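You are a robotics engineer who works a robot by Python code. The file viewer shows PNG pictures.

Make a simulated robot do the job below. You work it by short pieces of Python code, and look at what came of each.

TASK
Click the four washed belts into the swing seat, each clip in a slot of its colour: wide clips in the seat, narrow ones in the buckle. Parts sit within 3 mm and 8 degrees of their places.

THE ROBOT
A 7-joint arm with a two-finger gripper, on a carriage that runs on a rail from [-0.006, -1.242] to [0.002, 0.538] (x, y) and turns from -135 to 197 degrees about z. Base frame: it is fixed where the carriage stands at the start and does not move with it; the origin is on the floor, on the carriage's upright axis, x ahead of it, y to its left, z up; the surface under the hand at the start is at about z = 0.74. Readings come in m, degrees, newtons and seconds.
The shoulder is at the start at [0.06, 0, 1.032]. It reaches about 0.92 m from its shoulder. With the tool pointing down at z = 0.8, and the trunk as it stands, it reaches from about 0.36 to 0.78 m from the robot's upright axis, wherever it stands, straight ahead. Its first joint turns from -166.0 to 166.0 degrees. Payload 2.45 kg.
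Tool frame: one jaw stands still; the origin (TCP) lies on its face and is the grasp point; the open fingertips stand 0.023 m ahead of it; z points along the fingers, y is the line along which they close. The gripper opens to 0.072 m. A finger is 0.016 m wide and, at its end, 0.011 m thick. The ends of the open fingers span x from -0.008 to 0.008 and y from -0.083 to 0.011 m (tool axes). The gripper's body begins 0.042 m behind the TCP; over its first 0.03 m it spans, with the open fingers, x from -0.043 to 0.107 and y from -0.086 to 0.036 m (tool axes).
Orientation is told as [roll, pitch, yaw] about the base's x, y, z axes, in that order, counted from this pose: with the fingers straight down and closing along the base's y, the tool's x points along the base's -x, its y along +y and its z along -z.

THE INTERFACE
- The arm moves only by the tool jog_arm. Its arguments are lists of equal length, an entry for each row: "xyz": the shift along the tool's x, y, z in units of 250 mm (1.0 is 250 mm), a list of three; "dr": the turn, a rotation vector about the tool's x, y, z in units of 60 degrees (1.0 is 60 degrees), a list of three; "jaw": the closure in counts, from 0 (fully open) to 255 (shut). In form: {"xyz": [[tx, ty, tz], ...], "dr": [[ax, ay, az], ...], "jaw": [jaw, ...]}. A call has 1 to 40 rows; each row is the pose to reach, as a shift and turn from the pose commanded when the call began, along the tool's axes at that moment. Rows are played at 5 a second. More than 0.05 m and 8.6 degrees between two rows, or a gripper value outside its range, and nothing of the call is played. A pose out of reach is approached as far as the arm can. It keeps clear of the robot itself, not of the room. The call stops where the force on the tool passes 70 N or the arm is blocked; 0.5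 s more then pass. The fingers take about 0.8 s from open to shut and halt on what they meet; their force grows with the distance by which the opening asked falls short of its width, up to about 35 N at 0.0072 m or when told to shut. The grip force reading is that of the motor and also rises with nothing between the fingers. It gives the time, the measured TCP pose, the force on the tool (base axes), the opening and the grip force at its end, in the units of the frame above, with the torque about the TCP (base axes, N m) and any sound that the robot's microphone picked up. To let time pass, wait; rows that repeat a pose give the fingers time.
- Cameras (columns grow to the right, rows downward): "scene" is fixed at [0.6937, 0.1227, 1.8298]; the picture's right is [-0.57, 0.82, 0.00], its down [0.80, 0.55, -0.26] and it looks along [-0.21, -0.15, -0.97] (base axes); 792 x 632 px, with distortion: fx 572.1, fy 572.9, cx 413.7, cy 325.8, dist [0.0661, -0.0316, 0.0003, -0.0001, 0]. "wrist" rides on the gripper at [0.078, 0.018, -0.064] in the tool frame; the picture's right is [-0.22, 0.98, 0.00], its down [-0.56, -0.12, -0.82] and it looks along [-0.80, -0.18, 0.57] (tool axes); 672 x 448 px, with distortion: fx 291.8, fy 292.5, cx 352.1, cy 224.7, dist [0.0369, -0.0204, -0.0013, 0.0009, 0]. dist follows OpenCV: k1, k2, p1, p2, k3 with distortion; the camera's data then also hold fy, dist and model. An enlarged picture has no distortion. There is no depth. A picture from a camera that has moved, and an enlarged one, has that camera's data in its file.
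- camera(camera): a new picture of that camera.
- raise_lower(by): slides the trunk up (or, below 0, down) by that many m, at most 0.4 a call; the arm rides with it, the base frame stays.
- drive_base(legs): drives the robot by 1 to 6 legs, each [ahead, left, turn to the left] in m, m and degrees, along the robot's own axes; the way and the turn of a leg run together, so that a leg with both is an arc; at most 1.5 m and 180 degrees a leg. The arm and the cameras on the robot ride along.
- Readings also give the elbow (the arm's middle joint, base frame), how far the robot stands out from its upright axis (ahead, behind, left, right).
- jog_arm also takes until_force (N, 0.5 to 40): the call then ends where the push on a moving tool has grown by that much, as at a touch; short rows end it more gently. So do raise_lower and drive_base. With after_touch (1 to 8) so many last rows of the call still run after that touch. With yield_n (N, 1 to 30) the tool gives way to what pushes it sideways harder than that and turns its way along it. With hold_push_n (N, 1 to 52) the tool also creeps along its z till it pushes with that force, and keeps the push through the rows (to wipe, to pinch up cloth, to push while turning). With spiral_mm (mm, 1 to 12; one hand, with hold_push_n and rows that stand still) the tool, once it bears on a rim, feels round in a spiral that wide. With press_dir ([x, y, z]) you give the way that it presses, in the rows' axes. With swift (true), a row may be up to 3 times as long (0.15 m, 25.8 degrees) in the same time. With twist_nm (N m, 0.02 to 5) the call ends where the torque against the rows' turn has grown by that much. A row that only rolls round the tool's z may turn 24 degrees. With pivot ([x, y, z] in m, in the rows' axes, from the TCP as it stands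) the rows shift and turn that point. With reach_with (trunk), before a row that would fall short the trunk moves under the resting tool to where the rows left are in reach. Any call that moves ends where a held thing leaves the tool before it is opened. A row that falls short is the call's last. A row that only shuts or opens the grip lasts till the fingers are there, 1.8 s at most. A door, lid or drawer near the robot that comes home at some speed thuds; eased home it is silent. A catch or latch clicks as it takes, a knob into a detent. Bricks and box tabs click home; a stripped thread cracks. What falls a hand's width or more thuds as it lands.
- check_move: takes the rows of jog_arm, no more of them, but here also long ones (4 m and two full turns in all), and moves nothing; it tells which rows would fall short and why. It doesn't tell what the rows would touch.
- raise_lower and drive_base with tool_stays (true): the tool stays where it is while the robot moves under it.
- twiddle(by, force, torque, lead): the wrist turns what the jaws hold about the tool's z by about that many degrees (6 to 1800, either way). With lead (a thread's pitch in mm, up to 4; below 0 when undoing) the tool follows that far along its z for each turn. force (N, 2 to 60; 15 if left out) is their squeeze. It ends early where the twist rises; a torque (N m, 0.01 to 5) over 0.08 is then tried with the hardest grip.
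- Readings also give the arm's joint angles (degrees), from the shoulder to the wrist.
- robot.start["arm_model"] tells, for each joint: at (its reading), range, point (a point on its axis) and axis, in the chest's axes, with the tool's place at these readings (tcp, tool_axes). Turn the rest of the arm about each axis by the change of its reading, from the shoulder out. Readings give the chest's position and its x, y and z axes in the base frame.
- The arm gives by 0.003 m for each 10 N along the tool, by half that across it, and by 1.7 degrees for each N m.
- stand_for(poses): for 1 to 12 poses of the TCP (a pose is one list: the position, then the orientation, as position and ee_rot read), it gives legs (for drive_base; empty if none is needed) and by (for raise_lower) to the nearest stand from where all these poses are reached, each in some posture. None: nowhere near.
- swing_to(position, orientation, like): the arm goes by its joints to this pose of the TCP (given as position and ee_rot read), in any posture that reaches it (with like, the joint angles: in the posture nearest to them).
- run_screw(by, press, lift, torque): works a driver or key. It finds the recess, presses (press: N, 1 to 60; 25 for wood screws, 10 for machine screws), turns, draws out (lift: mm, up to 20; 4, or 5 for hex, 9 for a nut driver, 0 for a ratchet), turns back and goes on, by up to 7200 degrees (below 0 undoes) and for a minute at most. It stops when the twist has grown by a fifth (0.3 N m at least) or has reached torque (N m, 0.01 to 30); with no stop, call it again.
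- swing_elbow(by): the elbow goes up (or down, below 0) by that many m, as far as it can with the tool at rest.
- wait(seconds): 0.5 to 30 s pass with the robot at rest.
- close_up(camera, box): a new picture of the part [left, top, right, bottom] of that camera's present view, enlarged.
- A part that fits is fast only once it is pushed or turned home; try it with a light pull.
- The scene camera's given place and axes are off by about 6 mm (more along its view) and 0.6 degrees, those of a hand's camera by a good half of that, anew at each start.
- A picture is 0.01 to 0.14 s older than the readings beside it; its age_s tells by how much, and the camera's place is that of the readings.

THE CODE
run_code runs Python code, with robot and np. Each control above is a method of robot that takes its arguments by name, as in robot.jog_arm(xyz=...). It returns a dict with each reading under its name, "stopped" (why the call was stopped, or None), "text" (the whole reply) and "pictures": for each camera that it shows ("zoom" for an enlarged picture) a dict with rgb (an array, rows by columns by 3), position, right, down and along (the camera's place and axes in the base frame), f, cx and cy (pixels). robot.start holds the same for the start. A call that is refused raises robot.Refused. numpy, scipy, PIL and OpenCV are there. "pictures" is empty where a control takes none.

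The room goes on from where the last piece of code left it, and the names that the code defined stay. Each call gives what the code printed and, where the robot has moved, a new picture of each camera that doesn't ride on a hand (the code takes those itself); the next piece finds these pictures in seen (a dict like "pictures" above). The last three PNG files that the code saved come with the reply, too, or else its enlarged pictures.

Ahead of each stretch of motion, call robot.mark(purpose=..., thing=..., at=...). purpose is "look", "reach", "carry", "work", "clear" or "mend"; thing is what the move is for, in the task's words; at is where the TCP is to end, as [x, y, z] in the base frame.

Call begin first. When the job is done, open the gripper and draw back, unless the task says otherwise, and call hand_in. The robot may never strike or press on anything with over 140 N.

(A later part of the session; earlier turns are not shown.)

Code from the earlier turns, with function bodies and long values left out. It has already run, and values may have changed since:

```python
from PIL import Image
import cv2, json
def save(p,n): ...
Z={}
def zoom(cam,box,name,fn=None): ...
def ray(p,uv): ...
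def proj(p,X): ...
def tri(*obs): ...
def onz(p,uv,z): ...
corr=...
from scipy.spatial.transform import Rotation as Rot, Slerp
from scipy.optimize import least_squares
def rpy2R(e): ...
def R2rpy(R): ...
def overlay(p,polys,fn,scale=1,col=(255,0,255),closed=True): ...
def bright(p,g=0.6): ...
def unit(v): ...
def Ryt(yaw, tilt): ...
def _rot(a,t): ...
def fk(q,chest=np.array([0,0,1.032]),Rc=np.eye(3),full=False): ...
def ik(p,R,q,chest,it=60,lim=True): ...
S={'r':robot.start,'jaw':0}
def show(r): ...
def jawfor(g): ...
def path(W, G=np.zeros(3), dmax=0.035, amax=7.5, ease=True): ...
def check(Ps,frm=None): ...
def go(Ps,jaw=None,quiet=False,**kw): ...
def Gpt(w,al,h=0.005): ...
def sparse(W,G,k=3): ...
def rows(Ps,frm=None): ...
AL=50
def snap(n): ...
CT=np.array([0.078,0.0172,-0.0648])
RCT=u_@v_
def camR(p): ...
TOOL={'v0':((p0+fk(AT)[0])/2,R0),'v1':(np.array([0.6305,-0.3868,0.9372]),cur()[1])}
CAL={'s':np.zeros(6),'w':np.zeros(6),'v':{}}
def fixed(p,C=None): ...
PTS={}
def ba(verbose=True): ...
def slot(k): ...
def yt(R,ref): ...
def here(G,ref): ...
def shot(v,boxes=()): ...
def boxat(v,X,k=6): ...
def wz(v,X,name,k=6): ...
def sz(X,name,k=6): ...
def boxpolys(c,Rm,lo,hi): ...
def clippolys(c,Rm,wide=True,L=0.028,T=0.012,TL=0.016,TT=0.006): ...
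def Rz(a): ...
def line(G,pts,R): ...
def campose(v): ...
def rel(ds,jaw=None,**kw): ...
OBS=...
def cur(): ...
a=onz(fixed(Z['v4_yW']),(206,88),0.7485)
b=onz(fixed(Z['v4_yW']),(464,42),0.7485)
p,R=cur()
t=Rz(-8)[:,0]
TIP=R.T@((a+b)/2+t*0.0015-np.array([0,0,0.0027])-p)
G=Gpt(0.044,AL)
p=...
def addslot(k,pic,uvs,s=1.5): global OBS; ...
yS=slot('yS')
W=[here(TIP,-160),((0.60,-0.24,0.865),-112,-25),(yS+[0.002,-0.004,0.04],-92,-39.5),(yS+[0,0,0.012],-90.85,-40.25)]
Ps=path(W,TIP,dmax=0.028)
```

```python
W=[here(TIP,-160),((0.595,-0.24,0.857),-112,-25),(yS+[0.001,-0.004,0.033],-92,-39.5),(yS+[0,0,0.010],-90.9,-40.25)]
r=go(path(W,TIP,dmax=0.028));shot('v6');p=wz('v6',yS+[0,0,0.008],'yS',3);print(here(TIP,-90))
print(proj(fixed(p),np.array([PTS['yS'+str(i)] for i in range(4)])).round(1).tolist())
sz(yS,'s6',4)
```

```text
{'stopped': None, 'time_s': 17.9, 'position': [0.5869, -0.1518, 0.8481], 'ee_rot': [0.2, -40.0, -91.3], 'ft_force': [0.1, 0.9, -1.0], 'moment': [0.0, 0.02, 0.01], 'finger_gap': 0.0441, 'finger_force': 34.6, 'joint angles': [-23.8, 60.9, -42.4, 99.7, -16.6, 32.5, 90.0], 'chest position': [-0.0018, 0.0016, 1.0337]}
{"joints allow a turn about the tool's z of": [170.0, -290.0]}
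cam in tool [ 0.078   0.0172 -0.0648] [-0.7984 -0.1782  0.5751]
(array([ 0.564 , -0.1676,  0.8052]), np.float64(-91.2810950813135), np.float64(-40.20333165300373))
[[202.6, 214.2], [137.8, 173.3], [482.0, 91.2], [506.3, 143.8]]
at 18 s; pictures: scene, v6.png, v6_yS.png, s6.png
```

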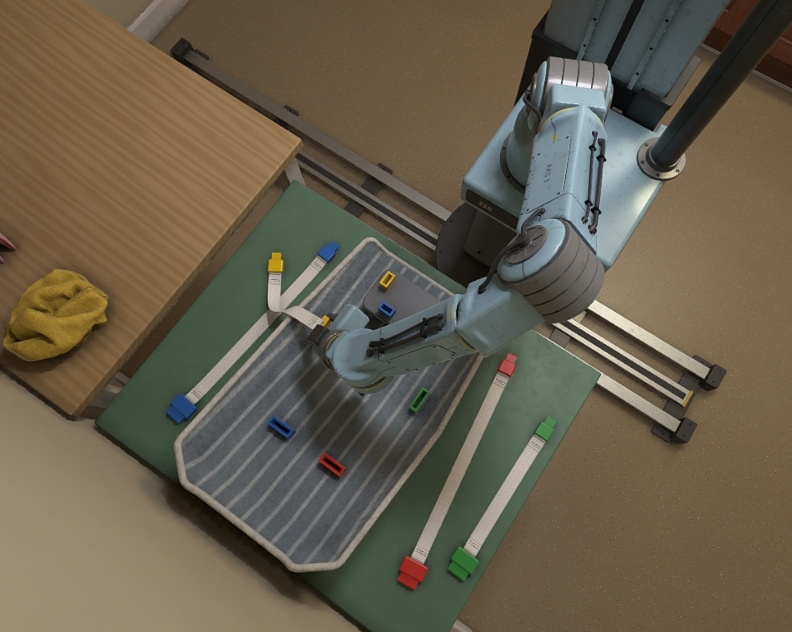

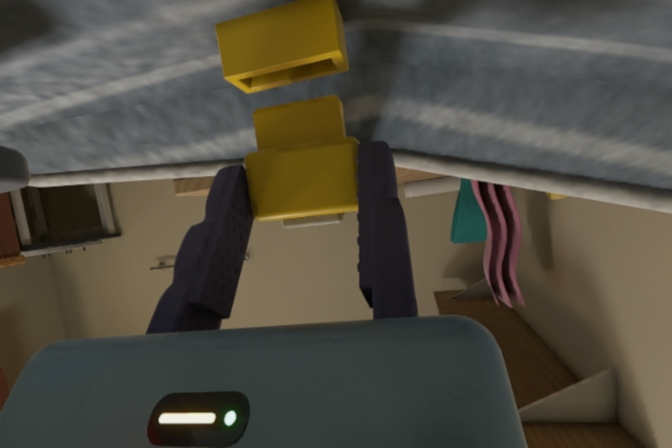

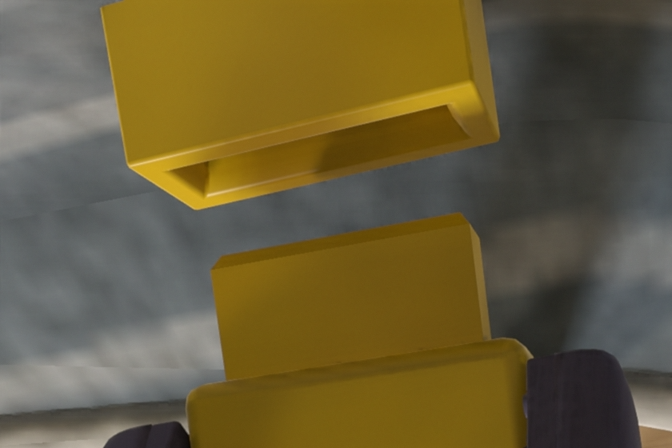

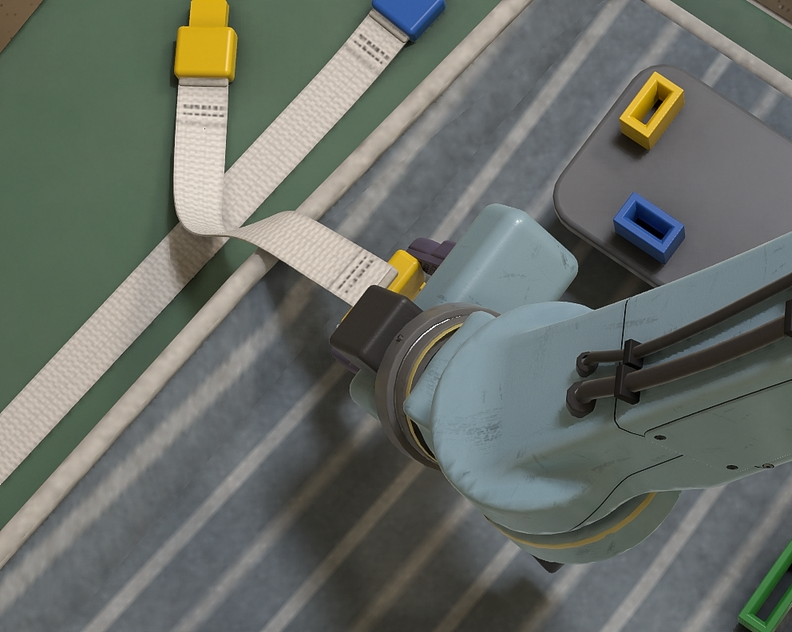

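```python
addslot('yS','v6_yS',[(195,210),(127,166),(475,83),(500,141)],1.2)
sd=ba();yS=slot('yS')
def tongue(pic,ua,ub,wd,al,ch=0.0015,th=0.003):
    # tongue's face corners (at the chamfer) -> tip centre in tool frame, using its known width along tool y
    P=fixed(Z[pic],{'w':CAL['w'],'v':{}});pt,Rt=campose(Z[pic]['view'])
    o,da=ray(P,ua);o,db=ray(P,ub);o=Rt.T@(o-pt);da=Rt.T@da;db=Rt.T@db
    s=np.linalg.lstsq(np.stack([-da,db],1),np.array([0,wd,0]),rcond=None)[0]
    A,B=o+s[0]*da,o+s[1]*db;a=np.radians(al);t=np.array([np.cos(a),0,np.sin(a)]);n=np.array([np.sin(a),0,-np.cos(a)])
    return (A+B)/2+ch*t-th*n,B-A
for wd in(0.034,0.035,0.036): print(wd,tongue('v6_yS',(211,268),(470,222),wd,49.75))
for k in('yWa','yWb','yWd','yWe','yNa','yNb'): print(k,PTS[k],sd[k])
print(np.linalg.norm(PTS['yWa']-PTS['yWb']),np.linalg.norm(PTS['yNa']-PTS['yNb']))
def slotin(k,v):
    # slot centre as seen from view v, without that view's own pose correction
    X=np.mean([PTS[k+str(i)] for i in range(4)],0);A=fixed(Z[v]);B=fixed(Z[v],{'w':CAL['w'],'v':{}})
    return B['position']+camR(B)@camR(A).T@(X-A['position'])
print(slotin('yS','v6'))
# inner size of slots from the scene camera
for pic,uv,z in(('br_seat',[(216,189),(296,247),(285,263),(204,204)],0.84),('yg_seat',[(710,450),(733,466),(661,567),(638,552)],0.795),('v6_yS',[(206,196),(163,172),(455,101),(472,136)],yS[2])):
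    Q=np.array([onz(fixed(Z[pic]),u,z) for u in uv]);print(pic,[round(np.linalg.norm(Q[i]-Q[(i+1)%4]),4) for i in range(4)])
```

```text
cost 23.82303033829777 n 99 scene [-0.003   0.0015 -0.0141  0.0051  0.0079  0.0082] wrist [-0.0028 -0.0009  0.0047 -0.0047 -0.0032 -0.0034] sd [0.0004 0.0006 0.0008 0.0014 0.0016 0.0021] pad [ 0.0004 -0.0016]
{'v0': array([-0.0001,  0.0001,  0.    , -0.0003, -0.0003,  0.0002]), 'v1': array([ 0.    ,  0.0004,  0.0001, -0.0003,  0.0004, -0.0007]), 'v2': array([-0.0006,  0.    ,  0.0001, -0.    , -0.0003, -0.0001]), 'v3': array([ 0.0005,  0.0001,  0.    , -0.    ,  0.0002,  0.0001]), 'v5': array([-0.0003, -0.0003, -0.0002,  0.0004, -0.0004,  0.0004]), 'v6': array([0.0004, 0.    , 0.0002, 0.    , 0.0003, 0.    ])}
yS [ 0.5636 -0.1662  0.7948] ex [ 0.0441 -0.0009 -0.0001] ey [0.0003 0.0161 0.    ] sd [0.0006 0.0006 0.0007]
0.034 (array([ 0.0156, -0.0218,  0.0407]), array([-0.0007,  0.034 , -0.0004]))
0.035 (array([ 0.0139, -0.0229,  0.0436]), array([-0.0007,  0.035 , -0.0004]))
0.036 (array([ 0.0122, -0.0239,  0.0465]), array([-0.0007,  0.036 , -0.0004]))
yWa [ 0.7255 -0.3624  0.7492] [0.0007 0.0005 0.0012]
yWb [ 0.7205 -0.3962  0.7481] [0.0008 0.0005 0.0019]
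yWd [ 0.727  -0.3639  0.7484] [0.0007 0.0006 0.0014]
yWe [ 0.7222 -0.3955  0.7483] [0.001  0.0005 0.0025]
yNa [ 0.3991 -0.3403  0.751 ] [0.0007 0.0008 0.0016]
yNb [ 0.4016 -0.3225  0.7521] [0.0007 0.0007 0.0016]
0.03424606426422193 0.01806373029990365
[ 0.5632 -0.1659  0.7947]
br_seat [np.float64(0.029), np.float64(0.0054), np.float64(0.0294), np.float64(0.0053)]
yg_seat [np.float64(0.0086), np.float64(0.0379), np.float64(0.0083), np.float64(0.0382)]
v6_yS [np.float64(0.0093), np.float64(0.0384), np.float64(0.0099), np.float64(0.0375)]
at 18 s; pictures: none, as the robot has not moved
```

```python
def clipframe(wv,al):
    a=np.radians(al);y=unit(wv);t=np.array([np.cos(a),0,np.sin(a)]);t=unit(t-y*(t@y));return np.stack([t,y,np.cross(t,y)],1)
def Rins(yaw,C):
    y=Rz(yaw)[:,1];t=np.array([0,0,-1.]);return np.stack([t,y,np.cross(t,y)],1)@C.T
TIP,wv=tongue('v6_yS',(211,268),(470,222),0.0341,49.75)
Ri=Rins(-91.0,clipframe(wv,49.75));top=slotin('yS','v6');print(R2rpy(Ri),here(TIP,-90),top)
robot.mark(purpose='work',thing='wide clip of the yellow belt',at=list(top+[0,0,-0.016]-Ri@TIP))
r=go(line(TIP,[top+[0,0,z] for z in(0.007,0.004,0.002,0,-0.002,-0.004,-0.006,-0.008)],Ri),until_force=6)
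print(here(TIP,-90)[0]-top)
```

```text
[ -1.677  -40.2282 -89.4813] (array([ 0.5646, -0.1657,  0.806 ]), np.float64(-91.2810950813135), np.float64(-40.20333165300373)) [ 0.5632 -0.1659  0.7947]
{'stopped': None, 'time_s': 19.9, 'position': [0.587, -0.1514, 0.8293], 'ee_rot': [-1.7, -40.4, -89.5], 'ft_force': [0.0, -0.7, 0.2], 'moment': [0.01, 0.01, 0.0], 'finger_gap': 0.0441, 'finger_force': 34.9, 'joint angles': [-23.5, 63.4, -41.7, 98.7, -16.4, 32.3, 90.0], 'chest position': [-0.0018, 0.0016, 1.0337]}
{"joints allow a turn about the tool's z of": [160.0, -290.0]}
[ 0.001  -0.0012 -0.0067]
at 20 s; pictures: scene
```

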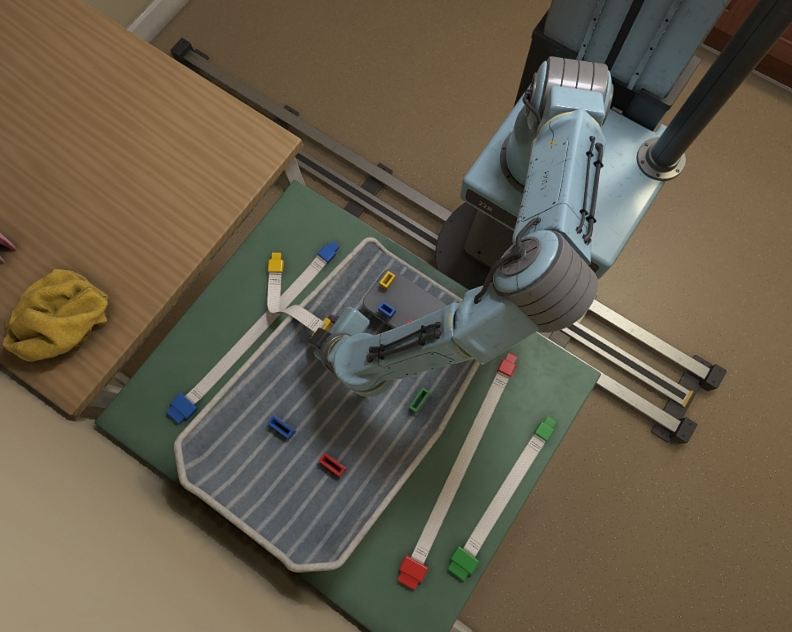

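```python
shot('v7');wz('v7',yS+[0,0,0.008],'yS',3)
r=rel([(0,0,-z) for z in np.arange(0.0015,0.0151,0.0015)],until_force=25)
print(r['text']);print(here(TIP,-90)[0]-top)
shot('v8');wz('v8',yS+[0,0,0.008],'yS',3)
```

```text
cam in tool [ 0.078   0.0172 -0.0648] [-0.7984 -0.1782  0.5751]
{'stopped': None, 'time_s': 22.1, 'position': [0.5868, -0.1515, 0.8199], 'ee_rot': [-1.8, -40.3, -89.2], 'ft_force': [-1.2, -0.8, 19.1], 'moment': [0.01, 0.01, 0.09], 'finger_gap': 0.0441, 'finger_force': 35.4, 'joint angles': [-23.2, 64.4, -41.4, 98.3, -16.0, 31.7, 90.3], 'chest position': [-0.0004, 0.0003, 1.0333]}
{"joints allow a turn about the tool's z of": [160.0, -300.0], 'heard': 'snap'}
time_s: 22.1
position: [0.5868, -0.1515, 0.8199]
ee_rot: [-1.8, -40.3, -89.2]
ft_force: [-1.2, -0.8, 19.1]
moment: [0.01, 0.01, 0.09]
finger_gap: 0.0441
finger_force: 35.4
joint angles: [-23.2, 64.4, -41.4, 98.3, -16.0, 31.7, 90.3]
elbow: [0.417, 0.1263, 1.1862]
joints allow a turn about the tool's z of: [160.0, -300.0]
trunk travel left (down, up): [-0.515, 0.075]
robot x, y, heading: [-0.0032, 0.0011, 0.0]
stands out: [0.647, 0.228, 0.748, 1.453]
chest position: [-0.0004, 0.0003, 1.0333]
chest axes: [[1.0, 0.0001, 0.001], [-0.0001, 1.0, -0.0002], [-0.001, 0.0002, 1.0]]
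heard: snap
[-0.0004 -0.0002 -0.0159]
cam in tool [ 0.078   0.0172 -0.0648] [-0.7985 -0.1782  0.5751]
at 22 s; pictures: scene, v7_yS.png, v8.png, v8_yS.png
```

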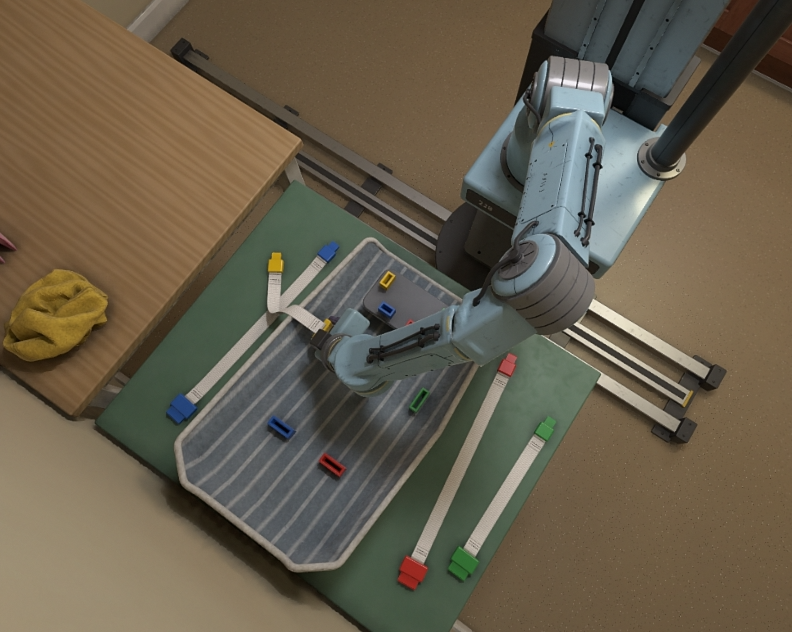

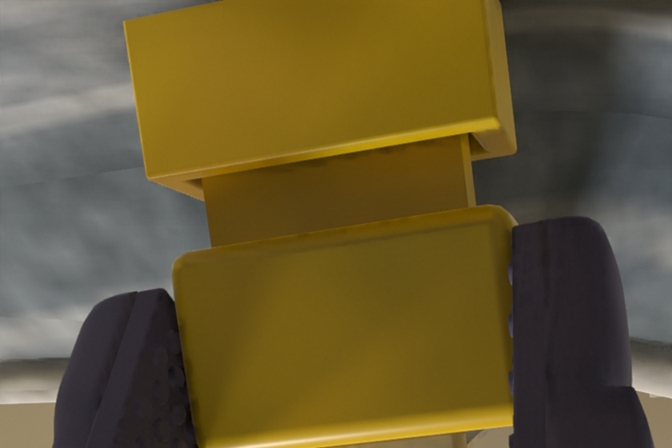

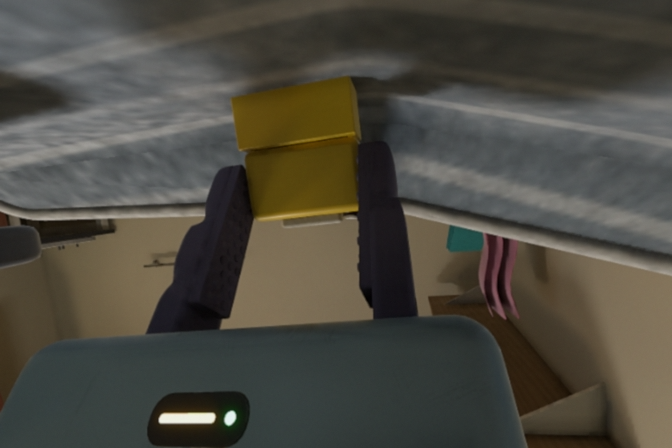

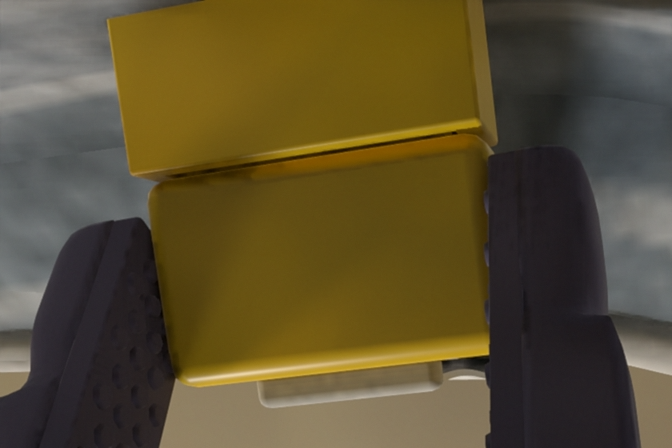

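```python
r=rel([(0,0,z) for z in(0.003,0.006,0.0075,0.0075)]);print(here(TIP,-90)[0]-top)
p=sz((0.51,-0.32,0.75),'s_yN')
```

```text
{'stopped': None, 'time_s': 23.0, 'position': [0.5868, -0.1515, 0.82], 'ee_rot': [-1.7, -40.2, -89.4], 'ft_force': [-0.7, -0.8, -0.7], 'moment': [0.0, -0.14, 0.05], 'finger_gap': 0.0441, 'finger_force': 34.8, 'joint angles': [-23.2, 64.2, -41.4, 98.6, -15.9, 31.5, 90.3], 'chest position': [-0.0004, -0.001, 1.032]}
{"joints allow a turn about the tool's z of": [160.0, -290.0]}
[ 0.0004 -0.0008 -0.0149]
at 23 s; pictures: scene, s_yN.png
```

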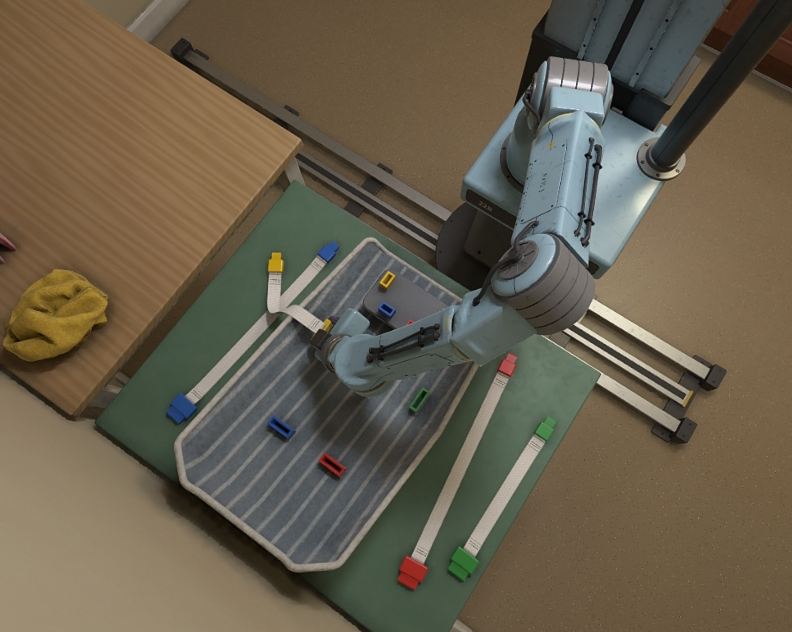

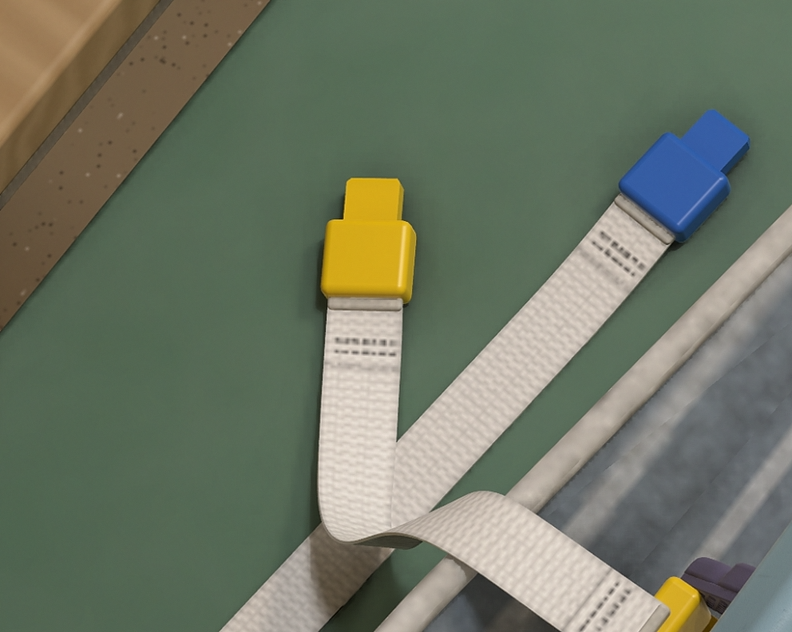

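```python
r=rel([(0,0,0.002)]*3);print(here(TIP,-90)[0]-top)
from scipy import ndimage as ndi
import itertools
def cmask(rgb,col):
    h=cv2.cvtColor(np.ascontiguousarray(np.asarray(rgb).astype(np.uint8)),cv2.COLOR_RGB2HSV).astype(int);H,Sa,Va=h[...,0],h[...,1],h[...,2]
    m={'y':(H>17)&(H<32)&(Sa>170),'b':(H>100)&(H<118)&(Sa>135),'r':((H<8)|(H>172))&(Sa>95),'g':(H>50)&(H<78)&(Sa>112)}[col]&(Va>22)
    return ndi.binary_fill_holes(ndi.binary_closing(ndi.binary_opening(m,iterations=1),iterations=2,border_value=0))
_s=np.array([unit(v) for v in itertools.product((0,0.4,1),repeat=3) if any(v)])
def clippts(wide,L=0.028,T=0.014,rr=0.003,TL=0.016,TT=0.006,bw=None,ch=0.0015):
    b,tw=(0.046,0.034) if wide else (0.03,0.018);bw=bw or b
    B=np.vstack([(np.array([L/2-rr,bw/2-rr,T/2-rr])+rr*_s)*sg for sg in itertools.product((-1,1),repeat=3)])
    Tn=np.array([(x,sy*(tw/2-c),sz_*(TT/2-c)) for x,c in((L/2-.002,0),(L/2+TL-ch,0),(L/2+TL,ch)) for sy in(-1,1) for sz_ in(-1,1)])
    return B,Tn
def sdpoly(H,q):
    H=H[cv2.convexHull(H.astype(np.float32),returnPoints=False).ravel()];E=np.roll(H,-1,0)-H;l=np.linalg.norm(E,axis=1);k=l>0.05;H,E,l=H[k],E[k],l[k]
    N=np.stack([E[:,1],-E[:,0]],1)/l[:,None];N*=np.sign(((H-H.mean(0))*N).sum(1))[:,None]
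    return (q@N.T-(H*N).sum(1)).max(1)
def outline(pic,col,X):
    m=cmask(Z[pic]['rgb'],col);lab,n=ndi.label(m);uv=proj(fixed(Z[pic]),X)[0]
    k=lab[int(uv[1]),int(uv[0])] or 1+np.argmax(np.bincount(lab.ravel())[1:]);m=lab==k
    c=max(cv2.findContours(m.astype(np.uint8),cv2.RETR_EXTERNAL,cv2.CHAIN_APPROX_NONE)[0],key=len)[:,0].astype(float)
    return c[(c[:,0]>3)&(c[:,1]>3)&(c[:,0]<m.shape[1]-4)&(c[:,1]<m.shape[0]-4)][::2]
def Rclip(x): return Rot.from_euler('xyz',[x[5],x[4],x[3]],degrees=True).as_matrix()
def fitclip(pics,col,wide,c,ang,free=(0,1,3),pitch=0,roll=0,draw=True,dims=False):
    x0=np.r_[c,ang,pitch,roll,0.028,0.014,0.046 if wide else 0.03,0.016];free=list(free)+([6,7,8,9] if dims else []);sc=np.array([1e-3]*3+[1]*3+[1e-3]*4)
    Q=[outline(p,col,np.array(c)) for p in pics];F=[fixed(Z[p]) for p in pics]
    def full(v): x=x0.copy();x[free]+=v*sc[free];return x
    def hs(x,P): return [proj(P,x[:3]+M@Rclip(x).T) for M in clippts(wide,L=x[6],T=x[7],bw=x[8],TL=x[9])]
    def f(v):
        x=full(v);return np.concatenate([np.minimum(*[sdpoly(H,q) for H in hs(x,P)])+0.5 for P,q in zip(F,Q)])
    def jac(v): f0=f(v);return np.stack([(f(v+0.02*e)-f0)/0.02 for e in np.eye(len(v))],1)
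    v=least_squares(f,np.zeros(len(free)),jac,loss='soft_l1',f_scale=3).x;s=least_squares(f,v,jac,loss='cauchy',f_scale=1);x=full(s.x)
    print('clip',x[:3],'yaw,pitch,roll',x[3:6].round(1),x[6:] if dims else '','med',np.median(np.abs(s.fun)).round(2))
    if draw:
        for p,P in zip(pics,F):
            im=np.ascontiguousarray(bright(P,0.8)['rgb'])
            for H in hs(x,P): cv2.polylines(im,[np.round(cv2.convexHull(H.astype(np.float32))*16).astype(np.int32)],True,(255,0,255),1,cv2.LINE_AA,4)
            Image.fromarray(im).save(p+'.png')
    return x
ZC=0.7477
fitclip(['yb_wide','w1_yW','v3_yW'],'y',True,(0.696,-0.376,ZC),-8,free=(0,1,2,3),dims=True,draw=False)
fitclip(['yb_narrow','w_yb'],'y',False,(0.43,-0.335,ZC),172,free=(0,1,2,3),dims=True)
yN=fitclip(['s_yN'],'y',False,(0.496,-0.344,ZC),215)
```

```text
{'stopped': None, 'time_s': 23.7, 'position': [0.5868, -0.1516, 0.8201], 'ee_rot': [-1.7, -40.0, -89.5], 'ft_force': [-1.3, 1.1, -7.2], 'moment': [0.04, -0.19, -0.03], 'finger_gap': 0.0441, 'finger_force': 34.3, 'joint angles': [-23.1, 64.1, -41.4, 98.6, -15.8, 31.6, 90.2], 'chest position': [-0.0001, -0.001, 1.032]}
{'mean force': [-1.09, 0.74, -6.9], "joints allow a turn about the tool's z of": [160.0, -290.0]}
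[-0.     -0.0005 -0.0165]
clip [ 0.6955 -0.3752  0.7479] yaw,pitch,roll [-8.8  0.   0. ] [0.027  0.0116 0.0445 0.016 ] med 0.86
clip [ 0.4275 -0.3356  0.7485] yaw,pitch,roll [171.4   0.    0. ] [0.0265 0.0134 0.0286 0.0162] med 0.41
clip [ 0.4966 -0.3449  0.7477] yaw,pitch,roll [212.2   0.    0. ]  med 1.39
at 24 s; pictures: scene, yb_narrow.png, w_yb.png, s_yN.png
```

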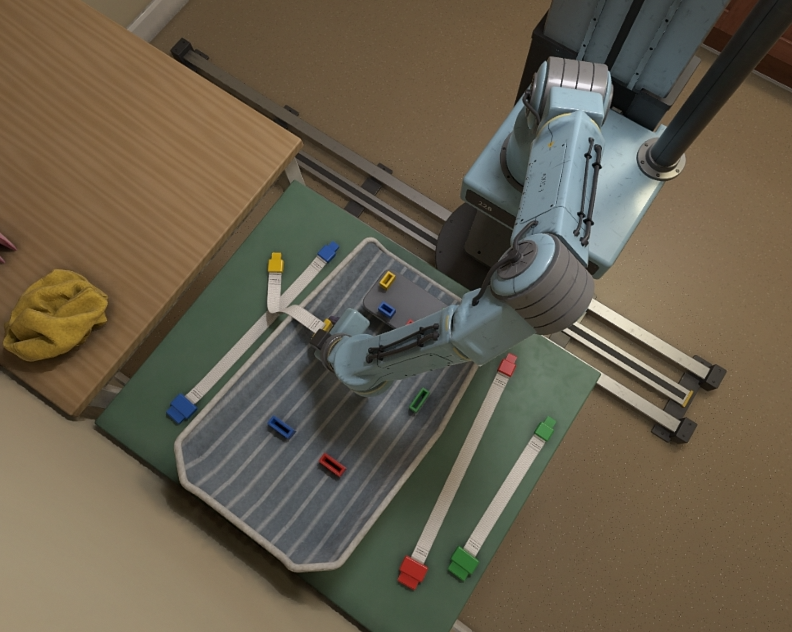

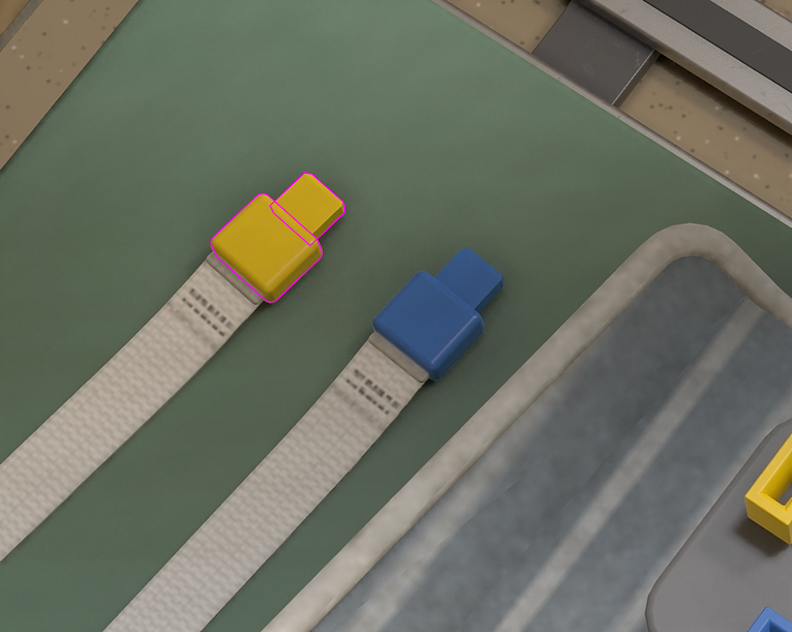

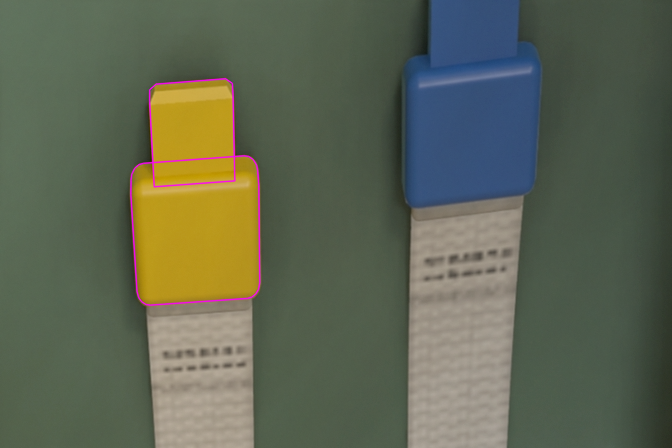

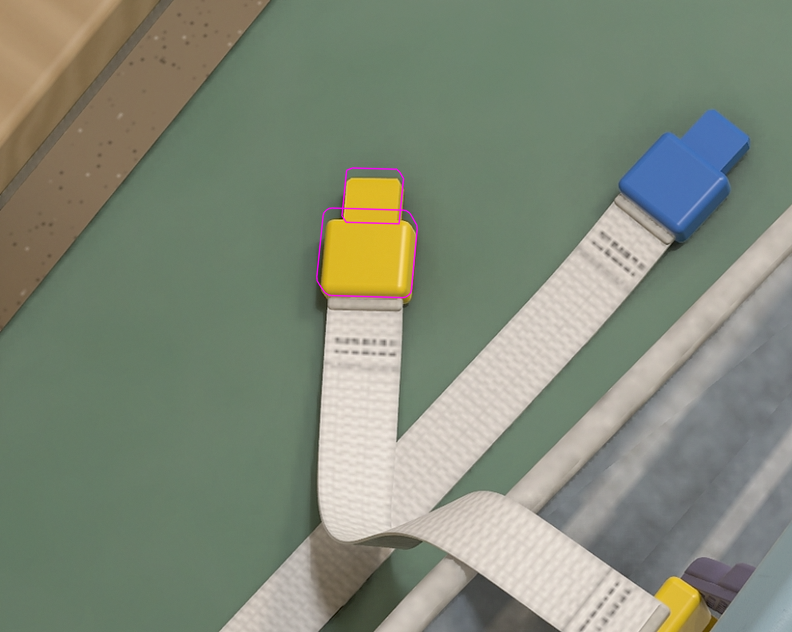

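```python
import inspect
_old=fitclip
def fitclip(pics,col,wide,c,ang,free=(0,1,3),pitch=0,roll=0,draw=True):
    x0=np.r_[c,ang,pitch,roll];free=list(free);sc=np.array([1e-3]*3+[1]*3);MM=clippts(wide,L=0.0265,T=0.0128,bw=0.0445 if wide else 0.0285)
    Q=[outline(p,col,np.array(c)) for p in pics];F=[fixed(Z[p]) for p in pics]
    def full(v): x=x0.copy();x[free]+=v*sc[free];return x
    def hs(x,P): return [proj(P,x[:3]+M@Rclip(x).T) for M in MM]
    def f(v):
        x=full(v);return np.concatenate([np.minimum(*[sdpoly(H,q) for H in hs(x,P)])+0.5 for P,q in zip(F,Q)])
    def jac(v): f0=f(v);return np.stack([(f(v+0.02*e)-f0)/0.02 for e in np.eye(len(v))],1)
    v=least_squares(f,np.zeros(len(free)),jac,loss='soft_l1',f_scale=3).x;s=least_squares(f,v,jac,loss='cauchy',f_scale=1.5);x=full(s.x)
    print('clip',x[:3],'yaw,pitch,roll',x[3:6].round(1),'med',np.median(np.abs(s.fun)).round(2))
    if draw:
        for p,P in zip(pics,F):
            im=np.ascontiguousarray(bright(P,0.8)['rgb'])
            for H in hs(x,P): cv2.polylines(im,[np.round(cv2.convexHull(H.astype(np.float32))*16).astype(np.int32)],True,(255,0,255),1,cv2.LINE_AA,4)
            Image.fromarray(im).save(p+'.png')
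    return x
yN=fitclip(['s_yN'],'y',False,(0.496,-0.344,ZC),215,draw=False)
sp=np.array([(366,241),(330,280),(300,311),(262,350),(220,397),(177,443)],float)
wp=[(471,2),(465,30),(460,60),(456,85),(453,110),(448,152),(448,180),(450,210),(452,240),(454,270)]
RIM=[]
for v in wp:
    best=None
    for a,b in zip(sp[:-1],sp[1:]):
        for t in np.linspace(0,1,60):
            X,e=tri((fixed(Z['s0']),a*(1-t)+b*t),(fixed(Z['w0']),v))
            if best is None or e[0]<best[1]: best=(X,e[0])
    RIM.append(best[0]);print(v,best[0])
RIM=np.array(RIM)
overlay(fixed(Z['w1']),[RIM],'o1.png',1.5,closed=False);overlay(fixed(Z['v6']),[RIM[1:8]],'o2.png',1.5,closed=False)
# wrist outline
pt,Rt,P,A=fk(S['r']['joint angles'],np.array(S['r']['chest position']),full=True)
def circ(c,a,r):
    u=unit(np.cross(a,[0.3,0.5,0.8]));v=np.cross(a,u);return [c+r*(np.cos(t)*u+np.sin(t)*v) for t in np.linspace(0,6.28,30)]
p=sz(P[5],'s_wr',4)
overlay(fixed(p),[circ(pt-Rt[:,2]*0.085,Rt[:,2],0.036),circ(pt-Rt[:,2]*0.125,Rt[:,2],0.04),circ(P[5],A[5],0.045),circ(P[5]-A[4]*0.1,A[4],0.04),[P[5]],[P[5],P[5]+A[5]*0.05],RIM],'o3.png',closed=False)
```

```text
clip [ 0.4985 -0.3431  0.7477] yaw,pitch,roll [213.   0.   0.] med 0.8
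(471, 2) [ 0.3948 -0.2088  0.8015]
(465, 30) [ 0.4229 -0.2123  0.7997]
(460, 60) [ 0.4567 -0.2154  0.8004]
(456, 85) [ 0.4884 -0.2184  0.8024]
(453, 110) [ 0.5239 -0.2211  0.8066]
(448, 152) [ 0.5939 -0.2264  0.8166]
(448, 180) [ 0.6429 -0.2269  0.8332]
(450, 210) [ 0.7018 -0.2245  0.8548]
(452, 240) [ 0.7701 -0.2217  0.8791]
(454, 270) [ 0.8472 -0.2191  0.9083]
at 24 s; pictures: o2.png, s_wr.png, o3.png
```

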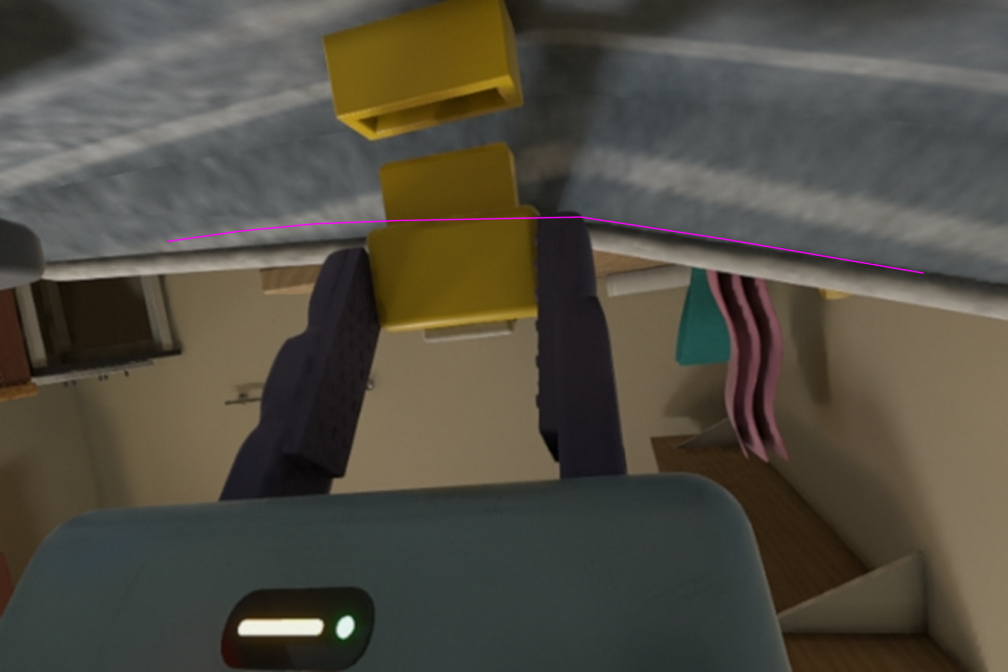

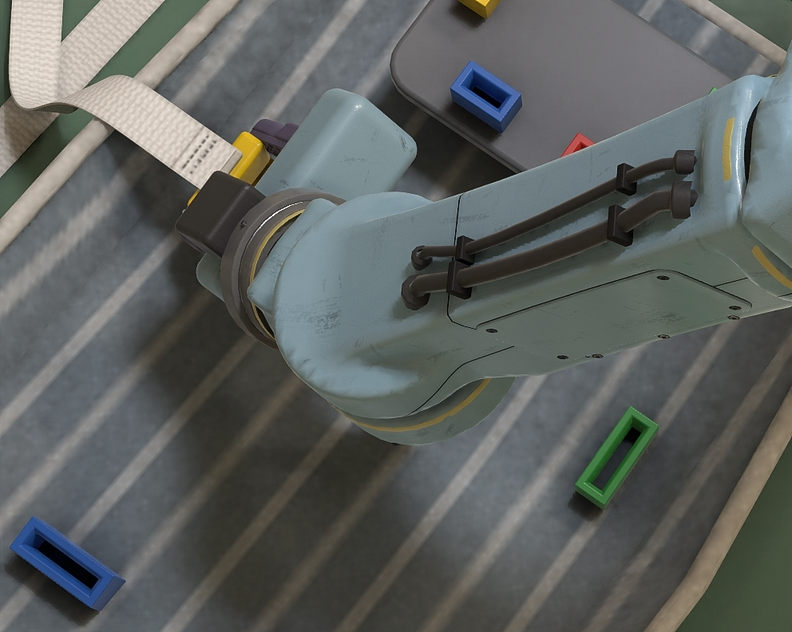

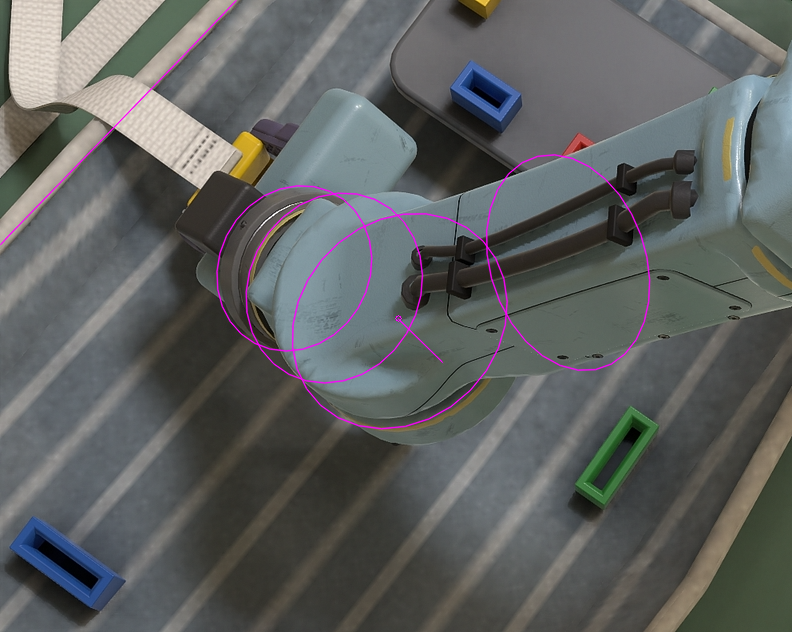

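```python
SC=np.array([0.566,-0.056,0]);RS=Rz(-0.9)
def mirror(P): L=(np.atleast_2d(P)-SC)@RS;L[:,1]*=-1;return L@RS.T+SC
xs=np.arange(0.36,0.86,0.004);rimL=np.stack([xs,np.interp(xs,RIM[:,0],RIM[:,1])+0.001,np.interp(xs,RIM[:,0],RIM[:,2])+0.008],1)
ring=np.array([(0,0.006*np.cos(a),0.006*np.sin(a)) for a in np.linspace(0,6.28,9)[:-1]])
rimP=(rimL[:,None]+ring).reshape(-1,3)
def grid(c,h,st=0.004): return np.array(c)+np.array(list(itertools.product(*[np.linspace(-a,a,max(1,int(2*a/st)+1)) for a in h])))
SL={k:np.mean([PTS[k+str(i)] for i in range(4)],0) for k in corr};SL['gB']=onz(fixed(Z['buckle']),(524,358),SL['yB'][2]);print(SL)
def ext(k): h=0.022 if k[1]=='S' else 0.014;return (h,0.008) if k[0] in'yg' else (0.008,h)
seat=grid((0.62,-0.056,0),(0.26,0.12,0),0.01);seat[:,2]=0.778+np.maximum(0,seat[:,0]-0.59)*0.364
ENV={'rim':np.vstack([rimP,mirror(rimP)]),'seat':seat,'plate':grid((0.44,-0.054,0.828),(0.048,0.085,0),0.006),'table':grid((0.63,-0.1,0.7405),(0.31,0.42,0),0.008),'wall':grid((0.945,-0.05,1.0),(0,0.5,0.3),0.02)}
for k in SL: ENV['slot'+k]=grid(SL[k],ext(k)+(0,))
def addclip(k): ENV['clip'+k]=grid(SL[k]+[0,0,0.015],ext(k)+(0.015,))
addclip('yS')
def sdbox(P,lo,hi):
    lo=np.array(lo);hi=np.array(hi);q=np.abs(P-(lo+hi)/2)-(hi-lo)/2;return np.linalg.norm(np.maximum(q,0),axis=1)+np.minimum(q.max(1),0)
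def sdcyl(P,r,z0,z1):
    q=np.stack([np.hypot(P[:,0],P[:,1])-r,np.abs(P[:,2]-(z0+z1)/2)-abs(z1-z0)/2],1);return np.linalg.norm(np.maximum(q,0),axis=1)+np.minimum(q.max(1),0)
CAMO=CT+RCT@CAL['w'][:3];CLO,CHI=(-0.014,-0.014,0),(0.014,0.014,0.028)
def clear(Ps,n=4,gap=None):
    out={}
    for i,(p,R) in enumerate(Ps):
        for k,E in ENV.items():
            P=(E-p)@R;P=P[np.linalg.norm(P,axis=1)<0.3]
            if not len(P): continue
            parts={'body':sdbox(P,(-.017,-.086,-.072),(.017,.018,-.042)),'motor':sdbox(P,(-.043,-.025,-.08),(-.015,.012,-.042)),'flange':sdcyl(P,.036,-.112,-.07),'l6':sdcyl(P,.042,-.16,-.112),'wrist':np.linalg.norm(P-[0,0,-.182],axis=1)-.055,'cam':sdbox((P-CAMO)@RCT,CLO,CHI)}
            if gap: parts['fing']=np.minimum(sdbox(P,(-.008,0,-.042),(.008,.011,.023)),sdbox(P,(-.008,-gap-.011,-.042),(.008,-gap,.023)))
            for a,d in parts.items():
                if d.min()<out.get((a,k),(9,))[0]: out[a,k]=(round(float(d.min()),4),i)
    print(sorted([(v,k) for k,v in out.items()])[:n])
for al in(40,44,47,50):
    print(al);clear(line(Gpt(0.032,al),[(yN[0],yN[1],0.7465)],Ryt(33,al)),3);clear(line(Gpt(0.028,al),[SL['yB']+[0,0,0.0135]],Ryt(-91,al-90)),3)
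pt,Rt=campose('v1')
overlay(fixed(Z['grip1']),boxpolys(pt+Rt@CAMO,Rt@RCT,CLO,CHI)+boxpolys(pt,Rt,(-.017,-.086,-.072),(.017,.018,-.042)),'o1.png')
pt,Rt=TOOL['v0']
overlay(fixed(Z['grip']),boxpolys(pt+Rt@CAMO,Rt@RCT,CLO,CHI)+boxpolys(pt,Rt,(-.043,-.025,-.08),(-.015,.012,-.042)),'o2.png')
```

```text
{'yB': array([ 0.4215, -0.116 ,  0.8449]), 'bB': array([ 0.4692, -0.0848,  0.8449]), 'rB': array([ 0.4698, -0.0252,  0.8449]), 'yS': array([ 0.5636, -0.1662,  0.7948]), 'gS': array([0.5673, 0.0538, 0.7946]), 'bS': array([ 0.7447, -0.1143,  0.8502]), 'rS': array([ 0.7463, -0.0042,  0.8502]), 'gB': array([0.4249, 0.008 , 0.8449])}
40
[((0.0216, 0), ('l6', 'rim')), ((0.0221, 0), ('wrist', 'rim')), ((0.0282, 0), ('flange', 'rim'))]
[((-0.0032, 0), ('cam', 'slotrB')), ((0.0017, 0), ('cam', 'slotgB')), ((0.0051, 0), ('cam', 'plate'))]
44
[((0.009, 0), ('wrist', 'rim')), ((0.0136, 0), ('l6', 'rim')), ((0.0218, 0), ('flange', 'rim'))]
[((0.0007, 0), ('cam', 'slotrB')), ((0.0026, 0), ('cam', 'slotgB')), ((0.0134, 0), ('cam', 'plate'))]
47
[((-0.001, 0), ('wrist', 'rim')), ((0.0069, 0), ('l6', 'rim')), ((0.0177, 0), ('flange', 'rim'))]
[((0.0037, 0), ('cam', 'slotgB')), ((0.0065, 0), ('cam', 'slotrB')), ((0.0196, 0), ('cam', 'plate'))]
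50
[((-0.0112, 0), ('wrist', 'rim')), ((-0.0011, 0), ('l6', 'rim')), ((0.0144, 0), ('flange', 'rim'))]
[((0.0091, 0), ('cam', 'slotgB')), ((0.0123, 0), ('cam', 'slotrB')), ((0.0258, 0), ('cam', 'plate'))]
Traceback (most recent call last):
  File "code31", line 33, in <module>
    pt,Rt=campose('v1')
          ~~~~~~~^^^^^^
  File "code19", line 4, in campose
    Rt=camR(Z[v])@RCT.T;return Z[v]['position']-Rt@CT,Rt
            ~^^^
KeyError: 'v1'
at 24 s; pictures: none, as the robot has not moved
```

```python
Z['v1']=Z['w1'];pt,Rt=campose('v1')
overlay(bright(fixed(Z['grip1'])),boxpolys(pt+Rt@CAMO,Rt@RCT,(-.014,-.014,-.028),(.014,.014,0))+boxpolys(pt,Rt,(-.017,-.086,-.072),(.017,.018,-.042)),'o1.png')
pt,Rt=TOOL['v0']
overlay(bright(fixed(Z['grip'])),boxpolys(pt+Rt@CAMO,Rt@RCT,(-.014,-.014,-.028),(.014,.014,0))+boxpolys(pt,Rt,(-.043,-.025,-.08),(-.015,.012,-.042)),'o2.png')
CLO,CHI=(-.014,-.014,-.028),(.014,.014,0)
for al in(40,44,47,50):
    print(al);clear(line(Gpt(0.028,al),[SL['yB']+[0,0,0.0135]],Ryt(-91,al-90)),3)
```

```text
40
[((-0.0008, 0), ('cam', 'slotgB')), ((-0.0007, 0), ('cam', 'plate')), ((0.0038, 0), ('cam', 'slotrB'))]
44
[((0.0005, 0), ('cam', 'slotgB')), ((0.0032, 0), ('cam', 'slotrB')), ((0.0085, 0), ('cam', 'plate'))]
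47
[((0.0024, 0), ('cam', 'slotgB')), ((0.0074, 0), ('cam', 'slotrB')), ((0.016, 0), ('cam', 'plate'))]
50
[((0.0084, 0), ('cam', 'slotgB')), ((0.0128, 0), ('cam', 'slotrB')), ((0.0236, 0), ('cam', 'plate'))]
at 24 s; pictures: o1.png, o2.png
```

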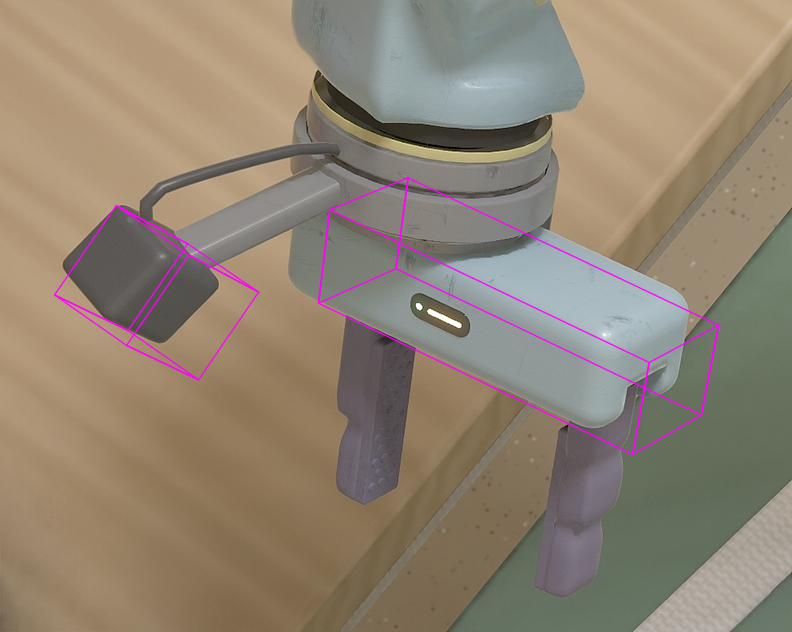

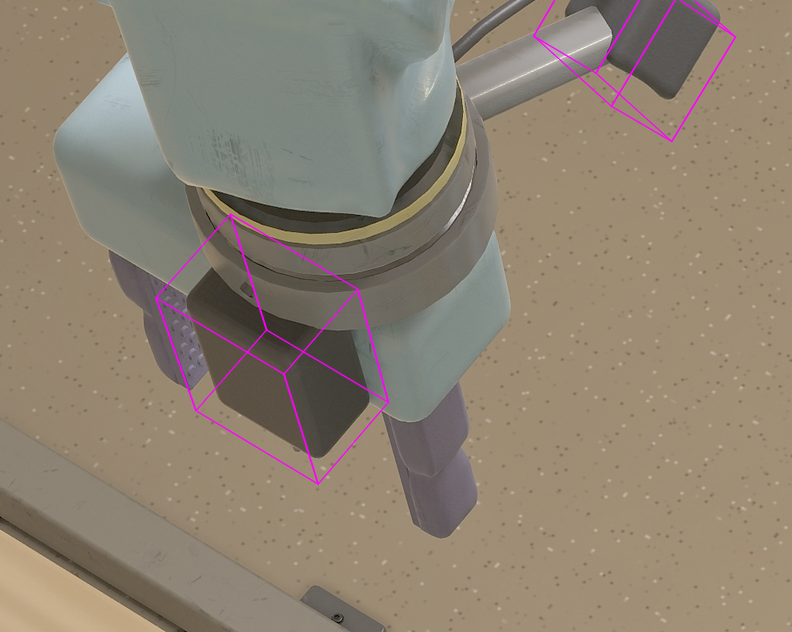

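```python
CAMO=np.array([0.079,0.018,-0.065]);CLO,CHI=(-.0125,-.0125,-.027),(.0125,.0125,-.003)
def clear(Ps,n=4,gap=None):
    out={}
    for i,(p,R) in enumerate(Ps):
        for k,E in ENV.items():
            P=(E-p)@R;P=P[np.linalg.norm(P,axis=1)<0.3]
            if not len(P): continue
            parts={'body':sdbox(P,(-.017,-.083,-.072),(.017,.033,-.042)),'motor':sdbox(P,(-.043,-.022,-.08),(-.015,.012,-.042)),'flange':sdcyl(P,.036,-.112,-.07),'l6':sdcyl(P,.042,-.16,-.112),'wrist':np.linalg.norm(P-[0,0,-.182],axis=1)-.055,'cam':sdbox((P-CAMO)@RCT,CLO,CHI)}
            if gap: parts['fing']=np.minimum(sdbox(P,(-.008,0,-.042),(.008,.011,.023)),sdbox(P,(-.008,-gap-.011,-.042),(.008,-gap,.023)))
            for a,d in parts.items():
                if d.min()<out.get((a,k),(9,))[0]: out[a,k]=(round(float(d.min()),4),i)
    print(sorted([(v,k) for k,v in out.items()])[:n])
pt,Rt=campose('v1');overlay(bright(fixed(Z['grip1'])),boxpolys(pt+Rt@CAMO,Rt@RCT,CLO,CHI),'o1.png')
for al in(44,45,46): clear(line(Gpt(0.028,al,0.006),[SL['yB']+[0,0,0.014]],Ryt(-91,al-90)),3);clear(line(Gpt(0.032,al),[(yN[0],yN[1],0.7465)],Ryt(32,al)),3)
AL=45.5;G=Gpt(0.034,AL)
h=here(G,-90);p,R=cur()
W=[h,(h[0]+R[:,1]*0.003+[0,0,0.035],-89,-39),((0.53,-0.26,0.885),-35,5),((yN[0]+0.002,yN[1]+0.002,0.82),25,40),((yN[0]+0.001,yN[1]+0.0005,0.775),32,AL)]
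Ps=path(W,G);print(len(Ps));clear(Ps,6,0.054);check(Ps)
```

```text
[((0.0063, 0), ('cam', 'slotgB')), ((0.0108, 0), ('cam', 'slotrB')), ((0.0109, 0), ('cam', 'plate'))]
[((0.0093, 0), ('wrist', 'rim')), ((0.0145, 0), ('l6', 'rim')), ((0.0226, 0), ('flange', 'rim'))]
[((0.0066, 0), ('cam', 'slotgB')), ((0.0115, 0), ('cam', 'slotrB')), ((0.0135, 0), ('cam', 'plate'))]
[((0.006, 0), ('wrist', 'rim')), ((0.0124, 0), ('l6', 'rim')), ((0.0212, 0), ('flange', 'rim'))]
[((0.0071, 0), ('cam', 'slotgB')), ((0.0126, 0), ('cam', 'slotrB')), ((0.0161, 0), ('cam', 'plate'))]
[((0.0027, 0), ('wrist', 'rim')), ((0.0102, 0), ('l6', 'rim')), ((0.0199, 0), ('flange', 'rim'))]
23
[((0.0012, 0), ('fing', 'clipyS')), ((0.0141, 0), ('fing', 'slotyS')), ((0.0266, 22), ('l6', 'rim')), ((0.0268, 0), ('cam', 'seat')), ((0.0268, 0), ('fing', 'seat')), ((0.0288, 22), ('wrist', 'rim'))]
every row is in reach
at 24 s; pictures: scene, o1.png
```

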